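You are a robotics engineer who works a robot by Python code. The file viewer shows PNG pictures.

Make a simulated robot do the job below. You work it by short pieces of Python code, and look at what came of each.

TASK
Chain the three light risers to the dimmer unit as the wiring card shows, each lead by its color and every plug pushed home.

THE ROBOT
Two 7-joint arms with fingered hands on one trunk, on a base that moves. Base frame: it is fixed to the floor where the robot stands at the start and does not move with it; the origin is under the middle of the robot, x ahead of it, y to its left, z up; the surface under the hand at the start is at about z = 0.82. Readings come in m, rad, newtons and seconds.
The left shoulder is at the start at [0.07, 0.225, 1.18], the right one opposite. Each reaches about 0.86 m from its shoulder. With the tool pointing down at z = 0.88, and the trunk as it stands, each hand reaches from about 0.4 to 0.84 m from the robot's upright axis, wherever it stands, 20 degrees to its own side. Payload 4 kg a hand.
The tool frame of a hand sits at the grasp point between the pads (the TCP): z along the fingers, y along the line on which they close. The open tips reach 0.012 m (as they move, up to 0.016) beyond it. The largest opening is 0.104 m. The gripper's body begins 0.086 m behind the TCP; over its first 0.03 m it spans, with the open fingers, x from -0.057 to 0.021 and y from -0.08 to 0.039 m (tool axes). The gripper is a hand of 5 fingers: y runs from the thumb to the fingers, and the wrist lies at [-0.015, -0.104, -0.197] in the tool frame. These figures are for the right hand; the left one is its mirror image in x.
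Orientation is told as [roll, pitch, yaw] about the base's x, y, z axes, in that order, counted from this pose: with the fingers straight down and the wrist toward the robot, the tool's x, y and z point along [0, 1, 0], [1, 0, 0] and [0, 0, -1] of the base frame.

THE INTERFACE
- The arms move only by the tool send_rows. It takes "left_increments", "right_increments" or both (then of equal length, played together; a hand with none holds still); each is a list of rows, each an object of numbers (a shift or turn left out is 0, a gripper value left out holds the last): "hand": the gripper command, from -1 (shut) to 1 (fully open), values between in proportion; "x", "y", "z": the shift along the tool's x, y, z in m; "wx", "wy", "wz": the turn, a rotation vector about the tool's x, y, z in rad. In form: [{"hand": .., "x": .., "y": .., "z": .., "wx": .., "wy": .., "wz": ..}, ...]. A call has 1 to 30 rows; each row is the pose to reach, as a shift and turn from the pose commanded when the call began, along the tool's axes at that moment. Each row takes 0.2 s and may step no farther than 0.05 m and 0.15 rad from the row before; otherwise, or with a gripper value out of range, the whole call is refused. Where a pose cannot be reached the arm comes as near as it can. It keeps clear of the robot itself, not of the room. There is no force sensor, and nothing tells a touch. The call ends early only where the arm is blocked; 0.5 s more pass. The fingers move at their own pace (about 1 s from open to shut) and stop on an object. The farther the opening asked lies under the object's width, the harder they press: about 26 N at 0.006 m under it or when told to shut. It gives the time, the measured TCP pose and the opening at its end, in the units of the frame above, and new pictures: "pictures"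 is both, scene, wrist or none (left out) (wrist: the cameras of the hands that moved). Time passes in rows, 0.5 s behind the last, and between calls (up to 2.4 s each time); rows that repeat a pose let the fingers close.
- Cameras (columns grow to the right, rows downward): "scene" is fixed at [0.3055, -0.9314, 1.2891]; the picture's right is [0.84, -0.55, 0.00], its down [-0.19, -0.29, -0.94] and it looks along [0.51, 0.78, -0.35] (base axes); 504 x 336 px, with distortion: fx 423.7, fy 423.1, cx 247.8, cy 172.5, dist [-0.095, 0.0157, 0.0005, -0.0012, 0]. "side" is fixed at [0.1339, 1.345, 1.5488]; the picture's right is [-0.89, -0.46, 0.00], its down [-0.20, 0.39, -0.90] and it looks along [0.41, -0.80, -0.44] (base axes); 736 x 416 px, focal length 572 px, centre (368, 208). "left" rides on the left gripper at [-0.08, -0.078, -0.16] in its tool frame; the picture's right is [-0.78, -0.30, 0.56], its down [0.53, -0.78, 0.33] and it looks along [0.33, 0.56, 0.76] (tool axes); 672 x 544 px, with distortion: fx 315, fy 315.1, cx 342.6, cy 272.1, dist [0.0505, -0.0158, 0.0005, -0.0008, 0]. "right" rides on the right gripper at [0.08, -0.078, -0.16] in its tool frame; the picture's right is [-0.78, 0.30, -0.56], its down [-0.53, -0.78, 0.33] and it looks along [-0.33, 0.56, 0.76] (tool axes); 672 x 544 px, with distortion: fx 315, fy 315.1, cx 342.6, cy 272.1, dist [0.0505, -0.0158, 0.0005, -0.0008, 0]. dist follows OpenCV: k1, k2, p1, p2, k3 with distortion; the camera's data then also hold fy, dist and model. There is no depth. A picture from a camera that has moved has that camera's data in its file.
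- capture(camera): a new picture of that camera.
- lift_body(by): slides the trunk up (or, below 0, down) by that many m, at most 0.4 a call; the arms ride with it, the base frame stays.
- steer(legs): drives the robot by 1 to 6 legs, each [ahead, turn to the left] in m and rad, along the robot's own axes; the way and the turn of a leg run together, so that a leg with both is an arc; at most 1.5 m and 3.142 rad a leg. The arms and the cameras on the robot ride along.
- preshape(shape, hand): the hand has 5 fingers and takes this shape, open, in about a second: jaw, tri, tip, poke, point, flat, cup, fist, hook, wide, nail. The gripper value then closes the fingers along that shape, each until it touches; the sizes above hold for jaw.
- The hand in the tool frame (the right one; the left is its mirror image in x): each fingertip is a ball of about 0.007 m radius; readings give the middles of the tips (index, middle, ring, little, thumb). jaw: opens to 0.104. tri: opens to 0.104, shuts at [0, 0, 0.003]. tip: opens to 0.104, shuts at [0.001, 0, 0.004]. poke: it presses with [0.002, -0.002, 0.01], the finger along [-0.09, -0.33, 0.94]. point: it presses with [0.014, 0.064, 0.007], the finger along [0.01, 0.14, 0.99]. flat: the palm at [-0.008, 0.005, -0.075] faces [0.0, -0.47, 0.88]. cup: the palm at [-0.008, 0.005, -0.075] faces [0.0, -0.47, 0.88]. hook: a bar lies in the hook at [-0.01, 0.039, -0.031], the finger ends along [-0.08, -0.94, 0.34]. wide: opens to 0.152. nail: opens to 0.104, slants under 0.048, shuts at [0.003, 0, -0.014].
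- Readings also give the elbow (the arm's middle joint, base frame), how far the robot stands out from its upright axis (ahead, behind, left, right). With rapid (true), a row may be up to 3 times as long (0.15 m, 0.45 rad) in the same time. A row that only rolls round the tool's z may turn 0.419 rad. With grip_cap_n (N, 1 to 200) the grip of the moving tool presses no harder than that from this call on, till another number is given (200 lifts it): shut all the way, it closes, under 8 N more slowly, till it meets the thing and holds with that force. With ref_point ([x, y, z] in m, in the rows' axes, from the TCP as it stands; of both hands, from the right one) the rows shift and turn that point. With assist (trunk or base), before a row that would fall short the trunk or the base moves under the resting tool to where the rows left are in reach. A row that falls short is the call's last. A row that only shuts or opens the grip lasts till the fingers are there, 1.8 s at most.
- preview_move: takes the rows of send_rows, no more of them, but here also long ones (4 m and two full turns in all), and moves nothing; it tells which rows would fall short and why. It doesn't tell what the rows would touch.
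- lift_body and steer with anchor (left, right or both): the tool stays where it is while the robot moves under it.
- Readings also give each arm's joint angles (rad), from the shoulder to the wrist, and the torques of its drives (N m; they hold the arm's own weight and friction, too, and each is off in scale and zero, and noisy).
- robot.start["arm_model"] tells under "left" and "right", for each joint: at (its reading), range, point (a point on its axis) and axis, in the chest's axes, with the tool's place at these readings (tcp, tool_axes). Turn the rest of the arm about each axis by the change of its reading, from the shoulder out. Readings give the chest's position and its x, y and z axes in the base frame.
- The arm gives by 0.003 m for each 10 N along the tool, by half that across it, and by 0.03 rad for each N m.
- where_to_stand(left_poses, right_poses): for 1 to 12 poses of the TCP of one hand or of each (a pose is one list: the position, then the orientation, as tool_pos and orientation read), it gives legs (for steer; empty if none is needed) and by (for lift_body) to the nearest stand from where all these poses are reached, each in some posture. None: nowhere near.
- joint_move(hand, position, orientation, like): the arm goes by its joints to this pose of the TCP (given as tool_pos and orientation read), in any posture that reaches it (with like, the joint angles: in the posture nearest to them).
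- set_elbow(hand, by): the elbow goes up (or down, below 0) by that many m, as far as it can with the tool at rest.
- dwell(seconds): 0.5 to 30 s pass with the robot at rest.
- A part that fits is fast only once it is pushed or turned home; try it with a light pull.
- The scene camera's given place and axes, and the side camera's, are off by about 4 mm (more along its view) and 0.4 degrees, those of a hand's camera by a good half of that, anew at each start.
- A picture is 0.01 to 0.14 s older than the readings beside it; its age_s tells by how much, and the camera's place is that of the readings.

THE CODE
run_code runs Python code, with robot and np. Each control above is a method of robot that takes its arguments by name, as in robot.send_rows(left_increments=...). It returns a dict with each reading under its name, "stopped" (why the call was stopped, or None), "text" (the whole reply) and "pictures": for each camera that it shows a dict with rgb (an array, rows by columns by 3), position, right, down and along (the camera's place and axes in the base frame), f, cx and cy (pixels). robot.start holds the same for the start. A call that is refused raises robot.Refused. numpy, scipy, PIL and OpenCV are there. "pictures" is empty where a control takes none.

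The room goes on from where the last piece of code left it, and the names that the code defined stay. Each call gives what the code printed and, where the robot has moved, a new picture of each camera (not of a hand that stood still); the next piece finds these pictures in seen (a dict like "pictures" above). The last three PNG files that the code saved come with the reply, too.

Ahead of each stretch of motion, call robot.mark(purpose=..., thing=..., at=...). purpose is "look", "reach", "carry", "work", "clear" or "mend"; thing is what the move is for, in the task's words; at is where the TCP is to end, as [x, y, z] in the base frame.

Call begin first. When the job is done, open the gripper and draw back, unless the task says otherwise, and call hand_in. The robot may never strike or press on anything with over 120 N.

Request:
begin()

```text
The code runs in /workdir/runs/start0.
time_s: 0.0
left_tool_pos: [0.4668, 0.2333, 1.1432]
left_orientation: [-0.001, 0.0, -0.001]
left_width: 0.1038
left_shape: jaw
left_fingertips: [[-0.0052, 0.0585, 0.0029], [0.0111, 0.0593, 0.0036], [0.0283, 0.0604, 0.0002], [0.0433, 0.0572, -0.0185], [-0.0002, -0.0591, 0.0028]]
left_joint angles: [1.279, 0.852, -0.595, 2.173, 1.171, -2.011, 0.939]
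left_joint torques: [13.78, 1.66, 7.24, -0.72, -0.61, 0.3, -0.15]
left_elbow: [0.2903, 0.4657, 1.1304]
right_tool_pos: [0.5418, -0.2295, 1.0723]
right_orientation: [0.0, 0.0, 0.001]
right_width: 0.1036
right_shape: jaw
right_fingertips: [[0.0057, 0.0577, 0.0035], [-0.0109, 0.0588, 0.0039], [-0.0281, 0.0589, 0.0], [-0.0433, 0.0575, -0.0194], [-0.0009, -0.0588, 0.0017]]
right_joint angles: [0.942, 0.559, -0.372, 2.011, 0.693, -2.009, 0.592]
right_joint torques: [12.54, 1.55, 2.48, 1.6, -0.25, 0.62, 0.01]
right_elbow: [0.3114, -0.3928, 1.0271]
trunk travel left (down, up): [-0.675, 0.265]
robot x, y, heading: [-0.0004, 0.0015, 0.003]
stands out: [0.616, 0.27, 0.545, 0.47]
chest position: [-0.0005, 0.0001, 1.1794]
chest axes: [[1.0, 0.0, -0.0002], [0.0, 1.0, 0.0], [0.0002, 0.0, 1.0]]
at 0 s; pictures: scene, right, left, side
```

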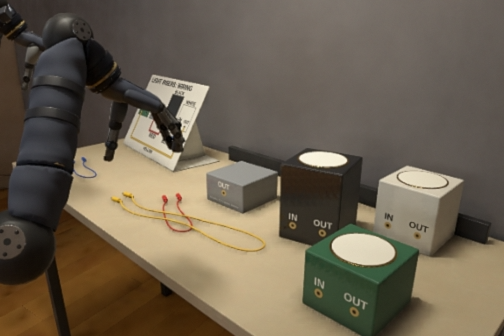

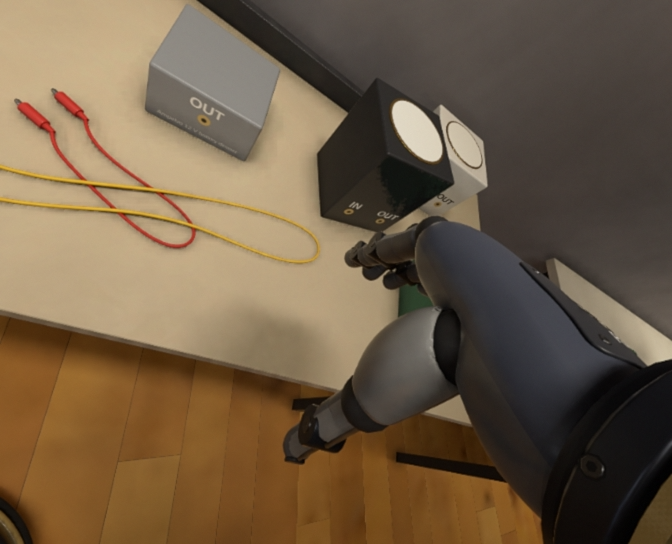

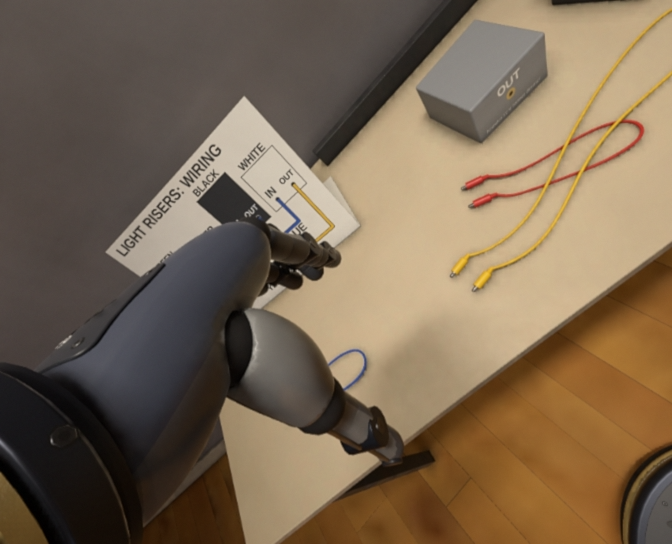

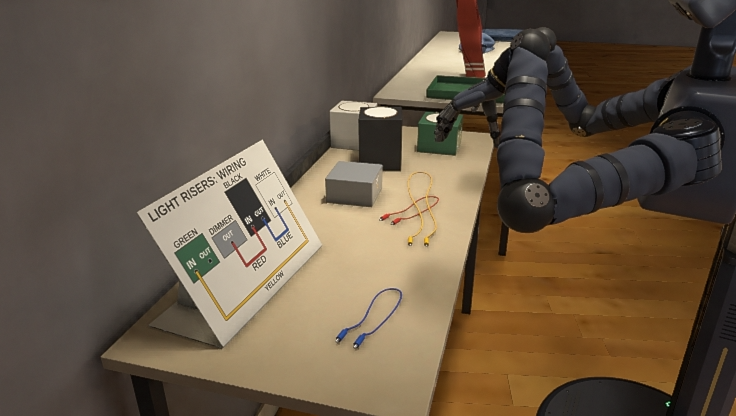

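```python
import cv2, json
from PIL import Image
S=robot.start
print(S.keys())
P0=S['pictures']
for k,v in P0.items():
    print(k,{a:(b if a!='rgb' else b.shape) for a,b in v.items()})
def crop(pic,x0,y0,x1,y1,s,name):
    im=pic['rgb'] if isinstance(pic,dict) else pic
    c=cv2.resize(im[y0:y1,x0:x1],None,fx=s,fy=s,interpolation=cv2.INTER_CUBIC)
    Image.fromarray(c).save(name)
crop(P0['side'],120,120,340,360,4,'a.png')
crop(P0['scene'],190,130,490,336,4,'b.png')
crop(P0['side'],300,80,500,370,4,'c.png')
print(S['arm_model'])
```

```text
dict_keys(['stopped', 'text', 'time_s', 'left_tool_pos', 'left_orientation', 'left_width', 'left_shape', 'left_fingertips', 'left_joint angles', 'left_joint torques', 'left_elbow', 'right_tool_pos', 'right_orientation', 'right_width', 'right_shape', 'right_fingertips', 'right_joint angles', 'right_joint torques', 'right_elbow', 'trunk travel left (down, up)', 'robot x, y, heading', 'stands out', 'chest position', 'chest axes', 'pictures', 'arm_model'])
scene {'position': array([ 0.3055, -0.9314,  1.2891]), 'right': array([ 0.836 , -0.5487,  0.    ]), 'down': array([-0.1894, -0.2886, -0.9385]), 'along': array([ 0.5149,  0.7846, -0.3452]), 'f': 423.7, 'cx': 247.8, 'cy': 172.5, 'fy': 423.1, 'dist': array([-0.095 ,  0.0157,  0.0005, -0.0012,  0.    ]), 'model': 'radial', 'age_s': 0.12, 'rgb': (336, 504, 3)}
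right {'position': array([ 0.4624, -0.1494,  1.2322]), 'right': array([ 0.2971, -0.7761,  0.5564]), 'down': array([-0.7761, -0.5356, -0.3327]), 'along': array([ 0.5562, -0.333 , -0.7614]), 'f': 315.0, 'cx': 342.6, 'cy': 272.1, 'fy': 315.1, 'dist': array([ 0.0505, -0.0158,  0.0005, -0.0008,  0.    ]), 'model': 'radial', 'age_s': 0.126, 'rgb': (544, 672, 3)}
left {'position': array([0.3881, 0.1528, 1.3027]), 'right': array([-0.2971, -0.7756, -0.557 ]), 'down': array([-0.7763,  0.5359, -0.3321]), 'along': array([ 0.556 ,  0.3337, -0.7612]), 'f': 315.0, 'cx': 342.6, 'cy': 272.1, 'fy': 315.1, 'dist': array([ 0.0505, -0.0158,  0.0005, -0.0008,  0.    ]), 'model': 'radial', 'age_s': 0.098, 'rgb': (544, 672, 3)}
side {'position': array([0.1339, 1.345 , 1.5488]), 'right': array([-0.8874, -0.461 ,  0.    ]), 'down': array([-0.2023,  0.3894, -0.8986]), 'along': array([ 0.4143, -0.7974, -0.4388]), 'f': 571.5, 'cx': 368.0, 'cy': 208.0, 'age_s': 0.111, 'rgb': (416, 736, 3)}
{'left': {'at': [1.27915, 0.85102, -0.59446, 2.17241, 1.17042, -2.0101, 0.93829], 'range': [[-1.15192, 2.96706], [-0.40143, 2.56563], [-2.56563, 2.56563], [0.03491, 2.51327], [-2.86234, 2.86234], [-2.00713, 2.00713], [-3.00197, 3.00197]], 'point': [[0.0698, 0.155, 0.0001], [0.0698, 0.225, 0.0001], [0.1323, 0.2994, -0.0187], [0.291, 0.4657, -0.049], [0.3257, 0.4015, 0.0211], [0.3618, 0.2476, 0.1606], [0.3949, 0.2477, 0.1167]], 'axis': [[0.0, -1.0, 0.0], [0.2874, 0.0, 0.9578], [-0.6314, -0.7519, 0.1894], [0.4357, -0.5461, -0.7154], [-0.1714, 0.73, -0.6616], [-0.6439, -0.5913, -0.4855], [-0.6019, -0.0001, 0.7985]], 'slides': [False, False, False, False, False, False, False], 'tcp': [0.4663, 0.2327, -0.0366], 'tool_axes': [[-0.0001, 1.0, 0.0001], [1.0, 0.0001, 0.0002], [0.0002, 0.0001, -1.0]]}, 'right': {'at': [0.94195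, 0.55938, -0.37228, 2.01027, 0.69342, -2.0087, 0.59114], 'range': [[-1.15192, 2.96706], [-0.40143, 2.56563], [-2.56563, 2.56563], [0.03491, 2.51327], [-2.86234, 2.86234], [-2.00713, 2.00713], [-3.00197, 3.00197]], 'point': [[0.0698, -0.155, 0.0001], [0.0698, -0.225, 0.0001], [0.1377, -0.2776, -0.0493], [0.3101, -0.394, -0.1516], [0.3627, -0.3509, -0.0767], [0.4355, -0.2445, 0.0901], [0.4686, -0.2445, 0.0461]], 'axis': [[0.0, -1.0, 0.0], [-0.5881, 0.0, -0.8088], [0.6855, -0.5306, -0.4985], [-0.1858, -0.7895, 0.5849], [0.3453, 0.5048, 0.7911], [0.4451, -0.8303, 0.3355], [0.6019, 0.0, -0.7986]], 'slides': [False, False, False, False, False, False, False], 'tcp': [0.54, -0.2295, -0.1072], 'tool_axes': [[0.0, 1.0, 0.0], [1.0, 0.0, 0.0001], [0.0001, 0.0, -1.0]]}}
at 0 s; pictures: a.png, b.png, c.png
```

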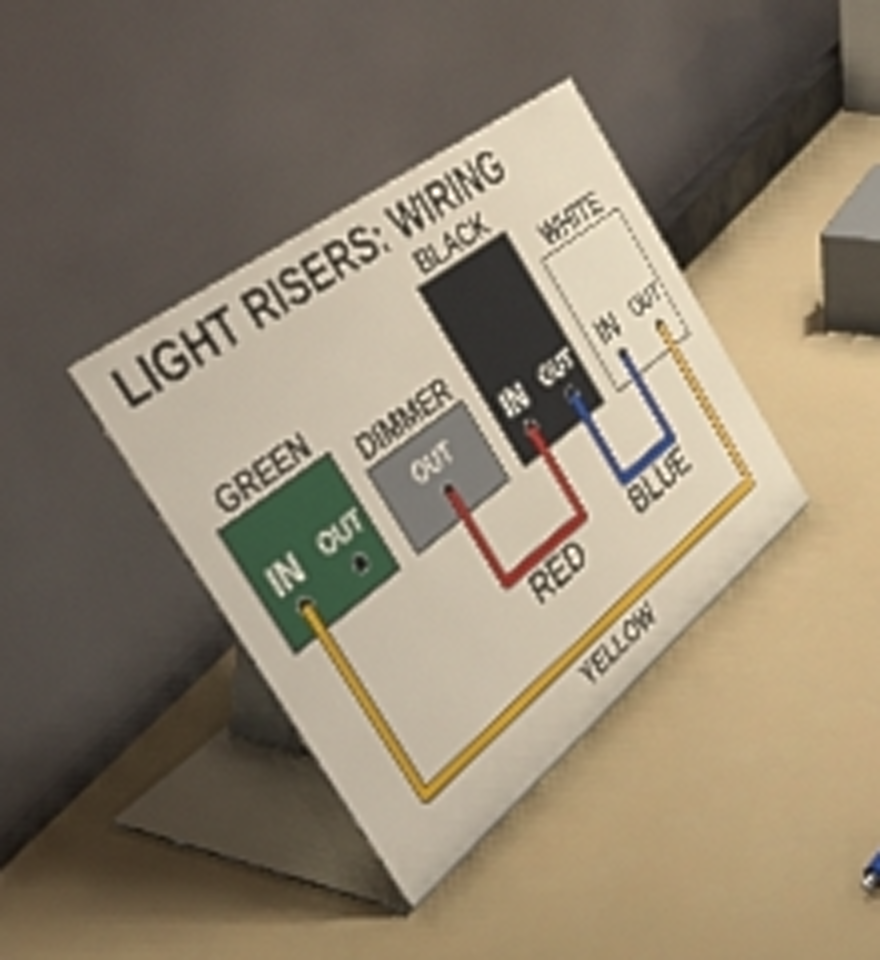

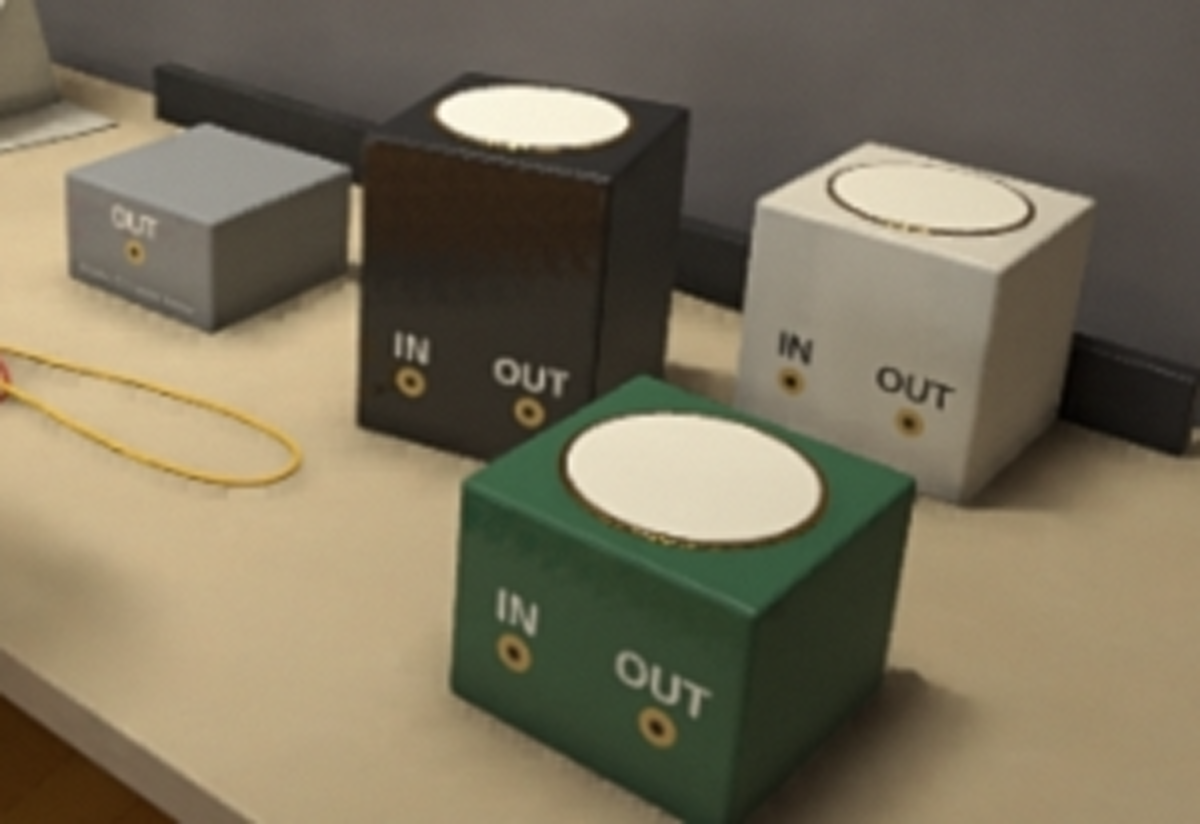

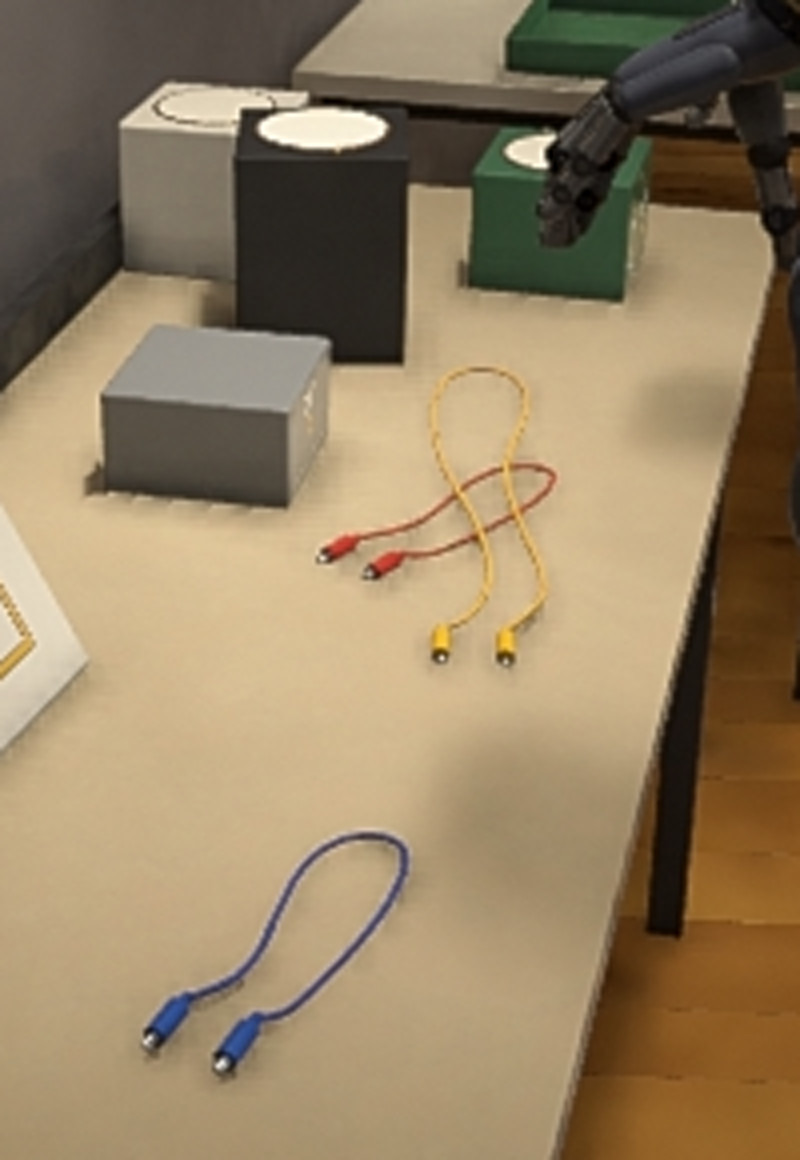

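```python
def Kd(p):
    K=np.array([[p['f'],0,p['cx']],[0,p.get('fy',p['f']),p['cy']],[0,0,1.]])
    d=np.array(p.get('dist',np.zeros(5)),float)
    return K,d
def Rc(p):
    R=np.array([p['right'],p['down'],p['along']],float)
    U,_,Vt=np.linalg.svd(R); return U@Vt
def ray(p,uv):
    K,d=Kd(p)
    n=cv2.undistortPointsIter(np.array([[uv]],float),K,d,None,None,(3,50,1e-10))[0,0]
    v=Rc(p).T@np.array([n[0],n[1],1.]); return np.array(p['position'],float),v/np.linalg.norm(v)
def proj(p,X):
    K,d=Kd(p); X=np.atleast_2d(np.array(X,float))
    Xc=(X-p['position'])@Rc(p).T
    uv,_=cv2.projectPoints(Xc,np.zeros(3),np.zeros(3),K,d); return uv[:,0].squeeze()
def onz(p,uv,z):
    o,v=ray(p,uv); return o+v*(z-o[2])/v[2]
def tri(obs):
    A=np.zeros((3,3));b=np.zeros(3)
    rs=[ray(p,uv) for p,uv in obs]
    for o,v in rs:
        M=np.eye(3)-np.outer(v,v);A+=M;b+=M@o
    X=np.linalg.solve(A,b)
    return X,[np.round(proj(p,X)-uv,1) for p,uv in obs]
np.set_printoptions(precision=4,suppress=True,linewidth=150)
def cropg(pic,x0,y0,x1,y1,s,name,step=10,pts=None):
    im=pic['rgb'] if isinstance(pic,dict) else pic
    c=cv2.resize(im[y0:y1,x0:x1],None,fx=s,fy=s,interpolation=cv2.INTER_CUBIC).copy()
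    for x in range((x0//step+1)*step,x1,step):
        X=int((x-x0+.5)*s); cv2.line(c,(X,0),(X,8),(0,255,255),1)
        if x%(2*step)==0: cv2.putText(c,str(x),(X-12,22),0,0.4,(0,255,255),1)
    for y in range((y0//step+1)*step,y1,step):
        Y=int((y-y0+.5)*s); cv2.line(c,(0,Y),(8,Y),(0,255,255),1)
        if y%(2*step)==0: cv2.putText(c,str(y),(10,Y+4),0,0.4,(0,255,255),1)
    if pts is not None:
        for u,v in np.atleast_2d(pts):
            cv2.drawMarker(c,(int((u-x0+.5)*s),int((v-y0+.5)*s)),(255,0,255),cv2.MARKER_CROSS,9,1)
    Image.fromarray(c).save(name)
# average some fixed pictures
acc={}
for cam in ['scene','side','right','left']:
    ims=[P0[cam]['rgb'].astype(float)]
    for i in range(4):
        r=robot.capture(camera=cam); ims.append(r['pictures'][cam]['rgb'].astype(float))
    acc[cam]=dict(P0[cam]); acc[cam]['rgb']=np.mean(ims,0).round().astype(np.uint8)
    print(cam,np.std(ims,0).mean(), r['pictures'][cam]['position'])
cropg(acc['right'],0,0,290,180,4,'a.png')
cropg(acc['right'],300,60,500,250,5,'b.png')
cropg(acc['left'],400,0,660,310,4,'c.png')
```

```text
scene 0.6402990179392297 [ 0.3055 -0.9314  1.2891]
side 0.6777670549884324 [0.1339 1.345  1.5488]
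right 4.3221682376415735 [ 0.4624 -0.1494  1.2322]
left 4.47933397163718 [0.3881 0.1528 1.3027]
at 0 s; pictures: a.png, b.png, c.png
```

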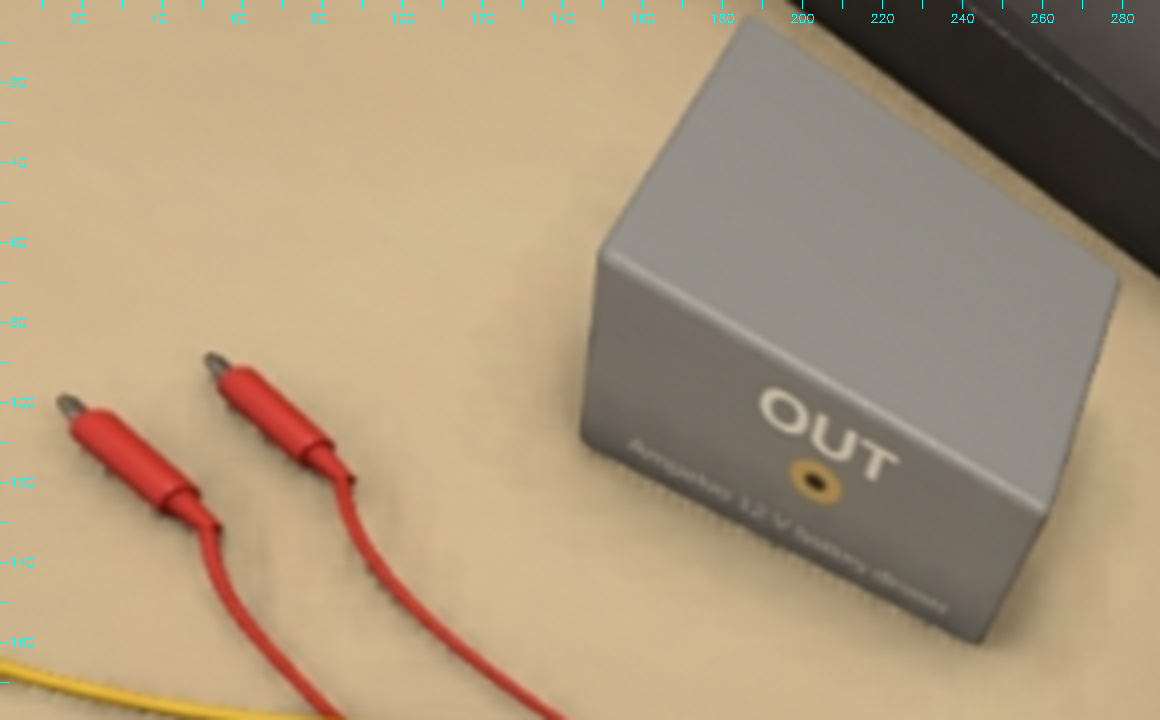

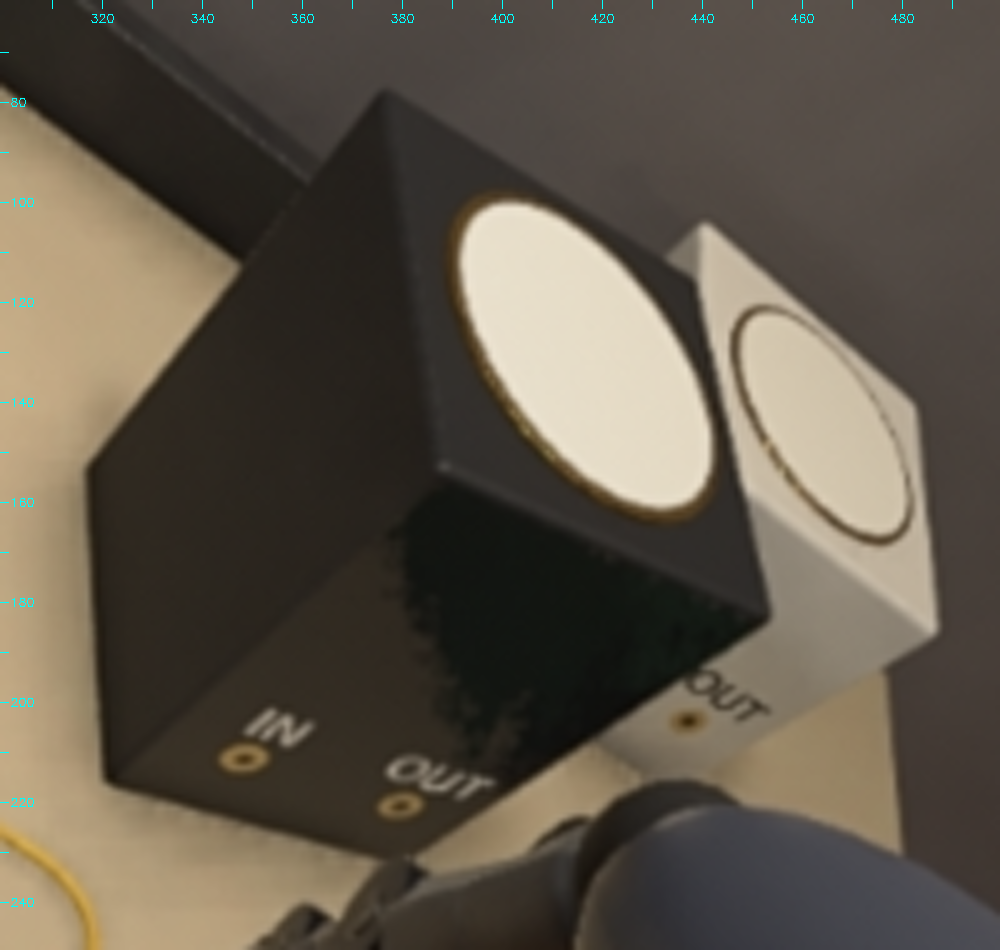

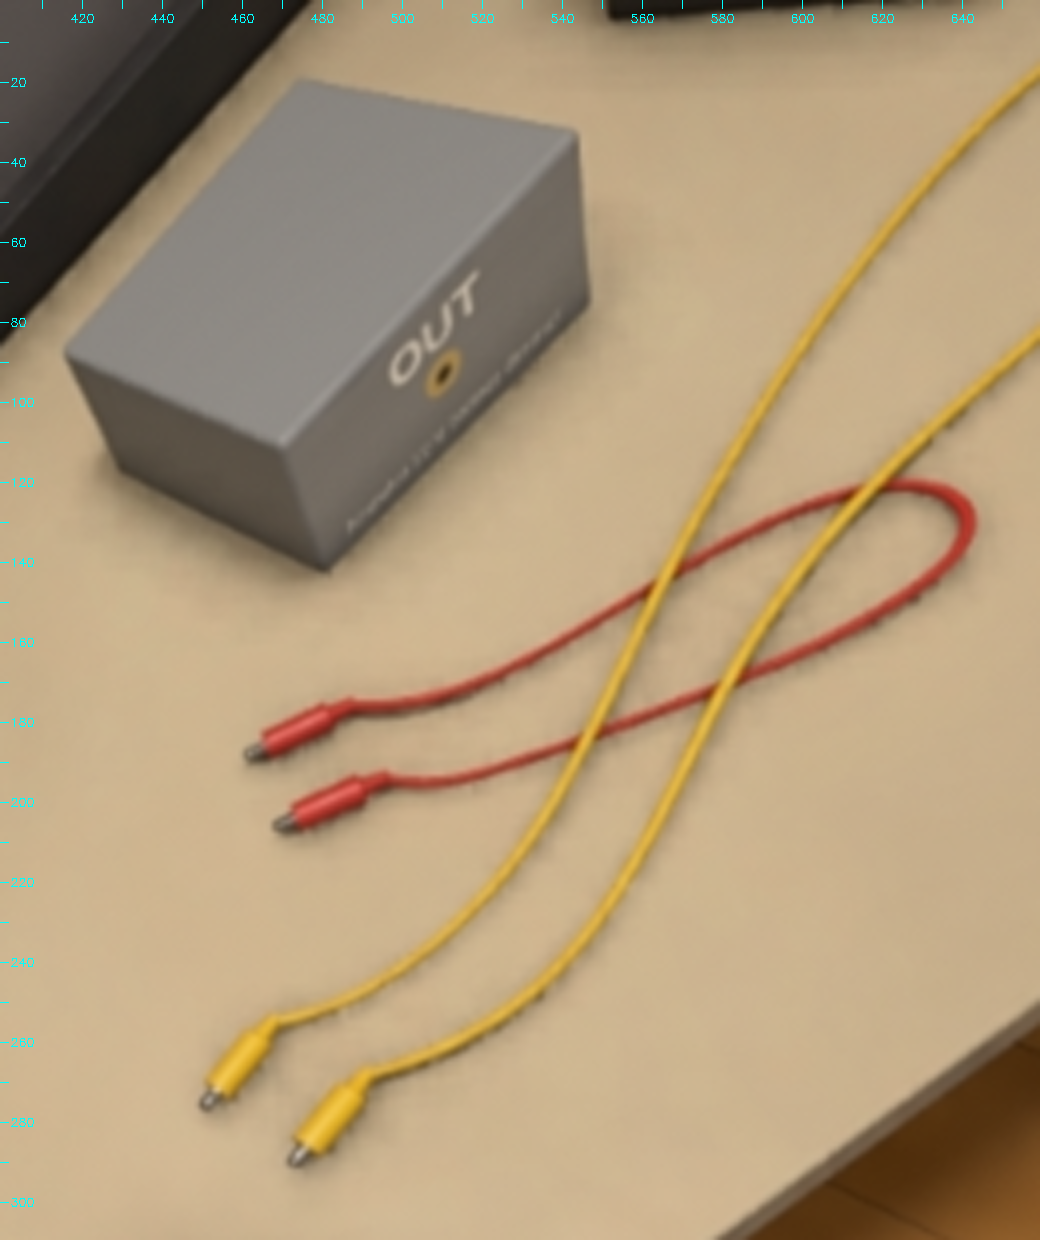

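```python
cropg(acc['scene'],195,140,375,260,7,'a.png')
cropg(acc['scene'],295,155,475,336,6,'b.png')
cropg(acc['side'],315,90,475,260,7,'c.png')
```

```text
at 0 s; pictures: a.png, b.png, c.png
```

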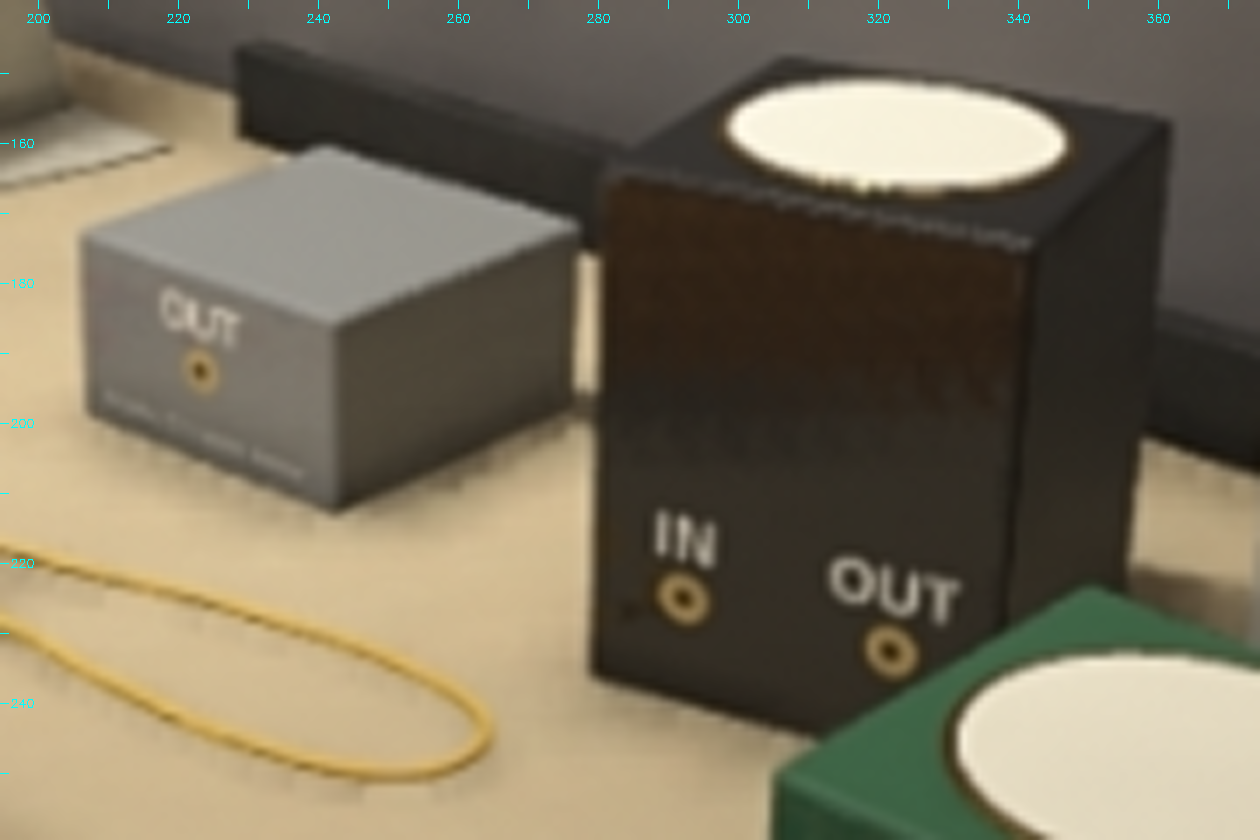

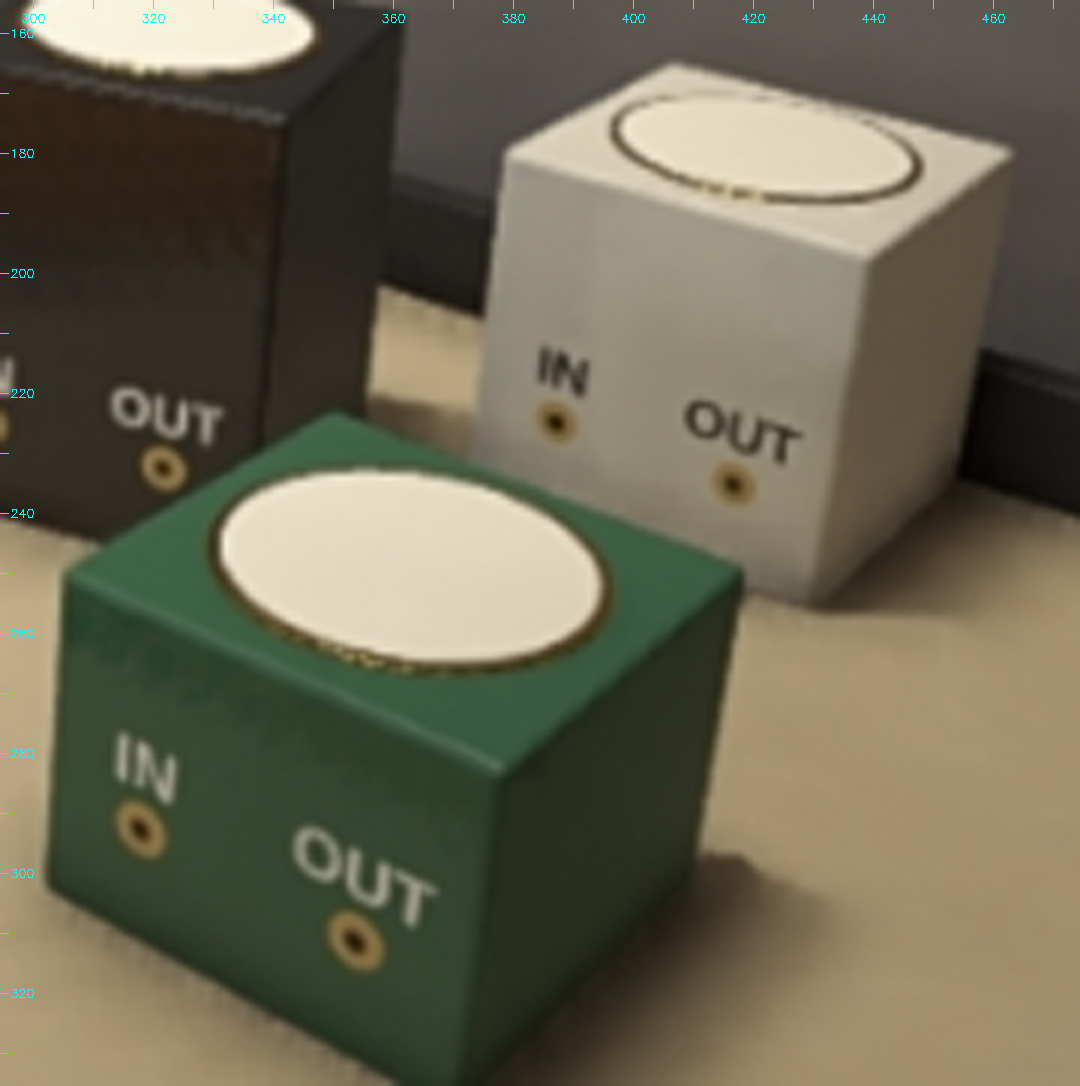

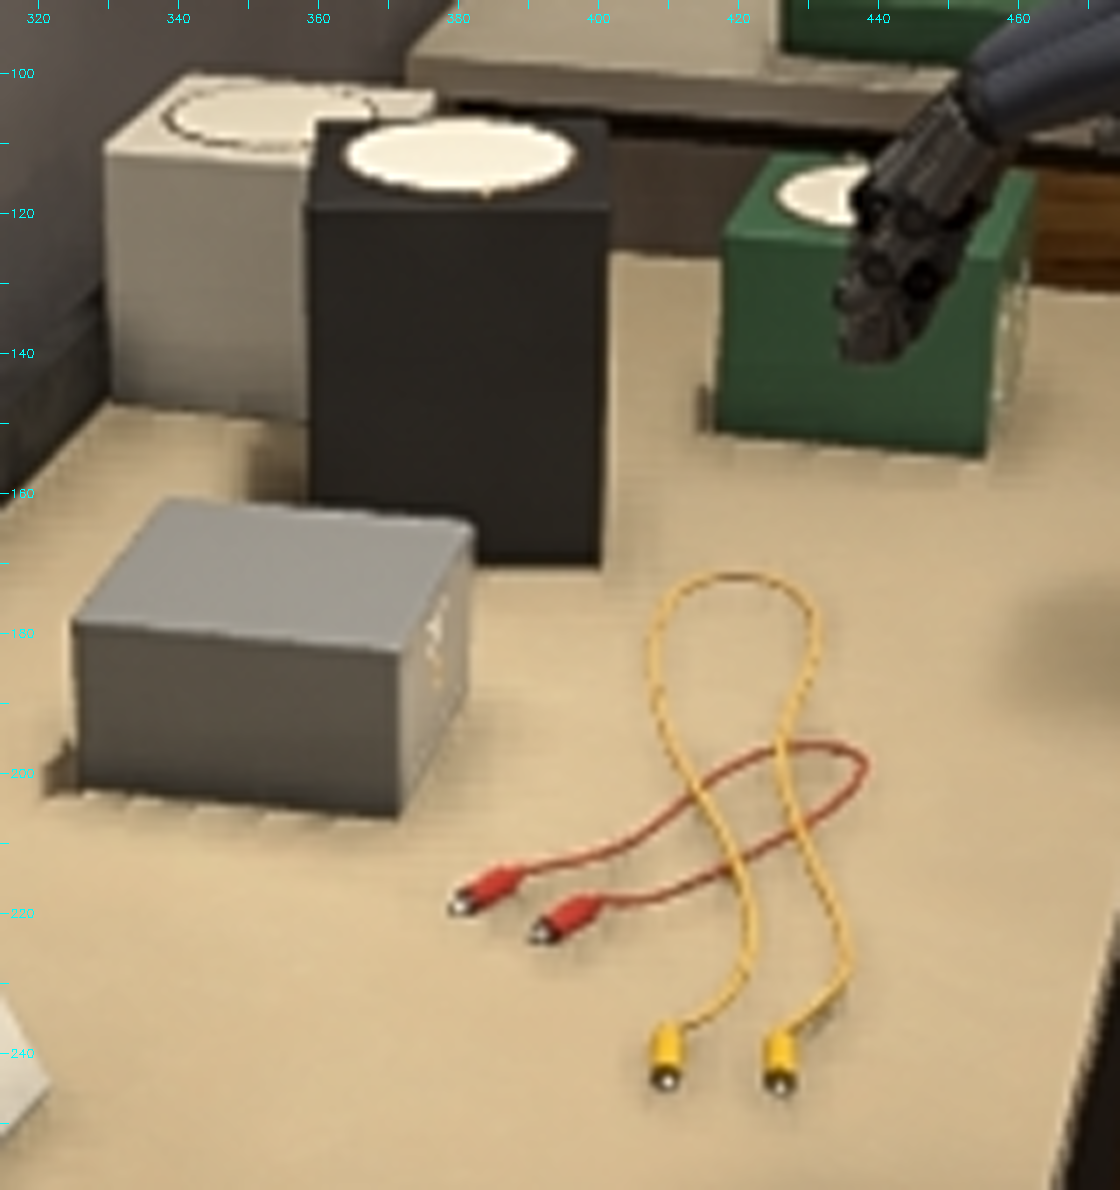

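```python
from scipy.optimize import least_squares
from scipy.spatial.transform import Rotation as Rot
def cv(x0,y0,s,d): return {k:(x0+v[0]/s-.5,y0+v[1]/s-.5) for k,v in d.items()}
OB=[]
def add(cam,box,c,d):
    for k,uv in cv(*c,d).items(): OB.append((cam,box,k,np.array(uv)))
c=(195,140,7)
add('scene','D',c,dict(FLT=(81,233),FRT=(337,325),BRT=(578,228),BLT=(326,144),FLB=(87,412),FRB=(335,515),BRB=(575,402),OUT=(200,370)))
add('scene','K',c,dict(FLT=(604,172),FRT=(1030,243),BRT=(1172,120),BLT=(785,57),FLB=(591,674),IN=(683,598),OUT=(891,651)))
c=(295,155,6)
add('scene','W',c,dict(FLT=(505,152),FRT=(868,260),BRT=(1015,152),BLT=(674,62),FRB=(812,606),BRB=(958,475),IN=(556,421),OUT=(733,483)))
add('scene','G',c,dict(FLT=(64,575),FRT=(502,772),BRT=(745,570),BLT=(338,410),FLB=(45,884),BRB=(697,872),IN=(141,828),OUT=(355,940)))
c=(315,90,7)
add('side','D',c,dict(BLT=(72,621),FLT=(401,652),FRT=(476,522),BRT=(166,498),FLB=(401,818),BLB=(78,790)))
add('side','K',c,dict(BLT=(306,208),FLT=(611,210),FRT=(608,119),BRT=(317,119),FLB=(602,568)))
add('side','W',c,dict(BLT=(104,150),BRT=(184,75),FRT=(436,92),BLB=(111,402)))
add('side','G',c,dict(BLT=(722,235),FLT=(995,257),FRT=(1036,171),BRT=(772,152),FLB=(986,458),BLB=(716,431)))
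add('right','D',(0,0,4),dict(FLT=(600,252),FRT=(1047,513),BRT=(1121,280),BLT=(748,14),FLB=(580,438),FRB=(980,646),OUT=(815,481)))
add('right','K',(300,60,5),dict(FLT=(444,466),FRT=(771,615),BLT=(386,88),FLB=(106,781),BLB=(86,470),BRT=(697,280),IN=(244,758),OUT=(400,805)))
add('right','W',(300,60,5),dict(BLT=(705,222),BRT=(917,402),FRT=(939,632),OUT=(688,720)))
add('left','D',(400,0,4),dict(BLT=(65,352),FLT=(283,445),FRT=(578,130),BRT=(300,78),FLB=(328,574),FRB=(591,302),BLB=(120,468),OUT=(443,373)))
BN=['D','K','W','G']; CN=['scene','side','right','left']
def bpt(b,z0,k,name):
    x,y,psi,w,d,h,jl,jz=b
    a=np.array([np.cos(psi),np.sin(psi),0]);l=np.array([-np.sin(psi),np.cos(psi),0]);o=np.array([x,y,z0])
    if k in('IN','OUT'):
        s=0 if name=='D' else (jl if k=='IN' else -jl)
        return o+l*s+[0,0,jz]
    return o+(a*d if k[0]=='B' else 0)+l*w/2*(1 if k[1]=='L' else -1)+[0,0,h if k[2]=='T' else 0]
def corr(p,e):
    q=dict(p); R=Rc(p); R2=Rot.from_rotvec(e[3:]).as_matrix()@R
    q['position']=np.array(p['position'])+R.T@e[:3]; q['right'],q['down'],q['along']=R2; return q
def unpack(x):
    return {n:x[1+8*i:9+8*i] for i,n in enumerate(BN)},{n:x[33+6*i:39+6*i] for i,n in enumerate(CN)}
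def res(x):
    B,E=unpack(x); C={n:corr(acc[n],E[n]) for n in CN}; r=[]
    for cam,b,k,uv in OB: r+=list((proj(C[cam],bpt(B[b],x[0],k,b))-uv)/(0.3 if k in('IN','OUT') else 0.5))
    for n in CN:
        f=1 if n in('scene','side') else .55
        r+=list(E[n]/(f*np.array([.003,.003,.005,.005,.005,.005])))
    r.append(B['D'][6]*100)
    return np.array(r)
x0=np.r_[0.82,[.75,-.05,0,.12,.1,.06,0,.03],[.75,-.25,0,.1,.1,.16,.03,.03],[.85,-.4,0,.1,.1,.12,.03,.03],[.65,-.45,0,.1,.1,.08,.03,.03],np.zeros(24)]
s=least_squares(res,x0); B,E=unpack(s.x); z0=s.x[0]
print('z0',z0,'rms',np.sqrt(np.mean(s.fun**2)))
cov=np.linalg.inv(s.jac.T@s.jac); sd=np.sqrt(np.diag(cov))
for i,n in enumerate(BN): print(n,B[n],np.degrees(B[n][2]),sd[1+8*i:4+8*i])
for n in CN: print(n,E[n])
C={n:corr(acc[n],E[n]) for n in CN}
for n in BN:
    for k in ['IN','OUT','FLB','FRB','BLB','BRB']: print(n,k,bpt(B[n],z0,k,n))
```

```text
z0 0.8224973790653294 rms 0.6526792992099738
D [ 0.815  -0.0352  0.2399  0.1376  0.1377  0.0756  0.      0.0366] 13.747370666055824 [0.0019 0.0015 0.0026]
K [ 0.8648 -0.3123  0.4503  0.1362  0.1371  0.176   0.0351  0.0363] 25.802420153275744 [0.002  0.0017 0.0036]
W [ 1.0344 -0.4339  0.1991  0.1381  0.1388  0.136   0.035   0.0368] 11.408421645737917 [0.0026 0.0021 0.0049]
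G [ 0.7364 -0.5348  0.1953  0.137   0.139   0.1054  0.0352  0.0366] 11.190270381691684 [0.002  0.0021 0.0043]
scene [ 0.001  -0.0022 -0.0021 -0.002   0.0025 -0.0001]
side [ 0.0015  0.0001  0.0002  0.0064 -0.002  -0.0051]
right [-0.0005  0.0004  0.0013 -0.0017  0.0006 -0.0029]
left [-0.0004 -0.0001  0.0006 -0.0002  0.0001 -0.0007]
D IN [ 0.815  -0.0352  0.8591]
D OUT [ 0.815  -0.0352  0.8591]
D FLB [0.7986 0.0317 0.8225]
D FRB [ 0.8313 -0.102   0.8225]
D BLB [0.9324 0.0644 0.8225]
D BRB [ 0.9651 -0.0693  0.8225]
K IN [ 0.8495 -0.2806  0.8588]
K OUT [ 0.8801 -0.3439  0.8588]
K FLB [ 0.8351 -0.2509  0.8225]
K FRB [ 0.8944 -0.3736  0.8225]
K BLB [ 0.9586 -0.1913  0.8225]
K BRB [ 1.0179 -0.3139  0.8225]
W IN [ 1.0274 -0.3996  0.8593]
W OUT [ 1.0413 -0.4683  0.8593]
W FLB [ 1.0207 -0.3663  0.8225]
W FRB [ 1.048  -0.5016  0.8225]
W BLB [ 1.1567 -0.3388  0.8225]
W BRB [ 1.1841 -0.4742  0.8225]
G IN [ 0.7296 -0.5003  0.8591]
G OUT [ 0.7433 -0.5693  0.8591]
G FLB [ 0.7231 -0.4676  0.8225]
G FRB [ 0.7497 -0.602   0.8225]
G BLB [ 0.8595 -0.4406  0.8225]
G BRB [ 0.8861 -0.575   0.8225]
at 0 s; pictures: none, as the robot has not moved
```

```python
cropg(acc['side'],325,275,415,360,10,'a.png')
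cropg(acc['scene'],60,145,200,240,8,'b.png')
cropg(acc['right'],5,75,105,145,11,'c.png')
pl={'R1':{'tip':[('right',(0+208/4-.5,355/4-.5)),('left',(400+247/4-.5,756/4-.5))],'end':[('right',(352/4-.5,481/4-.5)),('left',(400+351/4-.5,705/4-.5))]},
'R2':{'tip':[('right',(0+60/4-.5,398/4-.5)),('left',(400+276/4-.5,827/4-.5))],'end':[('right',(216/4-.5,527/4-.5)),('left',(400+388/4-.5,778/4-.5))]}}
for n in pl:
    for k in pl[n]: print(n,k,tri([(C[c],np.array(uv)) for c,uv in pl[n][k]]))
for n,t,e in [('Y1',(205,1106),(275,1021)),('Y2',(293,1163),(369,1075))]:
    for q in (t,e): print(n,onz(C['left'],(400+q[0]/4-.5,q[1]/4-.5),0.829))
print('edge')
for uv in [(0,311),(200,358),(470,423)]: print(onz(C['right'],uv,z0))
for uv in [(672,241),(470,396),(275,544),(222,403)]: print(onz(C['left'],uv,z0))
for uv in [(101,358),(430,400),(492,132),(402,126)]: print(onz(C['side'],uv,z0))
print('card')
for uv in [(222,347),(321,245),(149,325)]: print(onz(C['side'],uv,z0))
print('rail')
for uv in [(228.5,158.5),(487,243)]: print(onz(C['scene'],uv,z0))
```

```text
R1 tip (array([0.7395, 0.1009, 0.8265]), [array([-0.2,  0.4]), array([-0.2, -0.2])])
R1 end (array([0.734 , 0.0584, 0.8217]), [array([-0.1,  0.2]), array([-0.1, -0.2])])
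R2 tip (array([0.7011, 0.109 , 0.8266]), [array([-0.1,  0.2]), array([-0.1, -0.1])])
R2 end (array([0.6939, 0.0664, 0.8234]), [array([-0.4,  0.7]), array([-0.4, -0.4])])
Y1 [0.6091 0.1906 0.829 ]
Y1 [0.6248 0.1518 0.829 ]
Y2 [0.5716 0.175  0.829 ]
Y2 [0.5866 0.1362 0.829 ]
edge
[ 0.509  -0.0258  0.8225]
[ 0.5433 -0.1972  0.8225]
[ 0.6437 -0.6716  0.8225]
[ 0.5108 -0.0333  0.8225]
[0.4475 0.2535 0.8225]
[0.3721 0.644  0.8225]
[0.6338 0.7439 0.8225]
[0.9618 0.8322 0.8225]
[0.3736 0.6509 0.8225]
[ 0.6779 -0.7658  0.8225]
[ 1.0216 -0.6765  0.8225]
card
[0.78   0.7048 0.8225]
[0.8142 0.2851 0.8225]
[0.9567 0.7191 0.8225]
rail
[1.0294 0.3016 0.8225]
[ 1.2067 -0.5457  0.8225]
at 0 s; pictures: a.png, b.png, c.png
```

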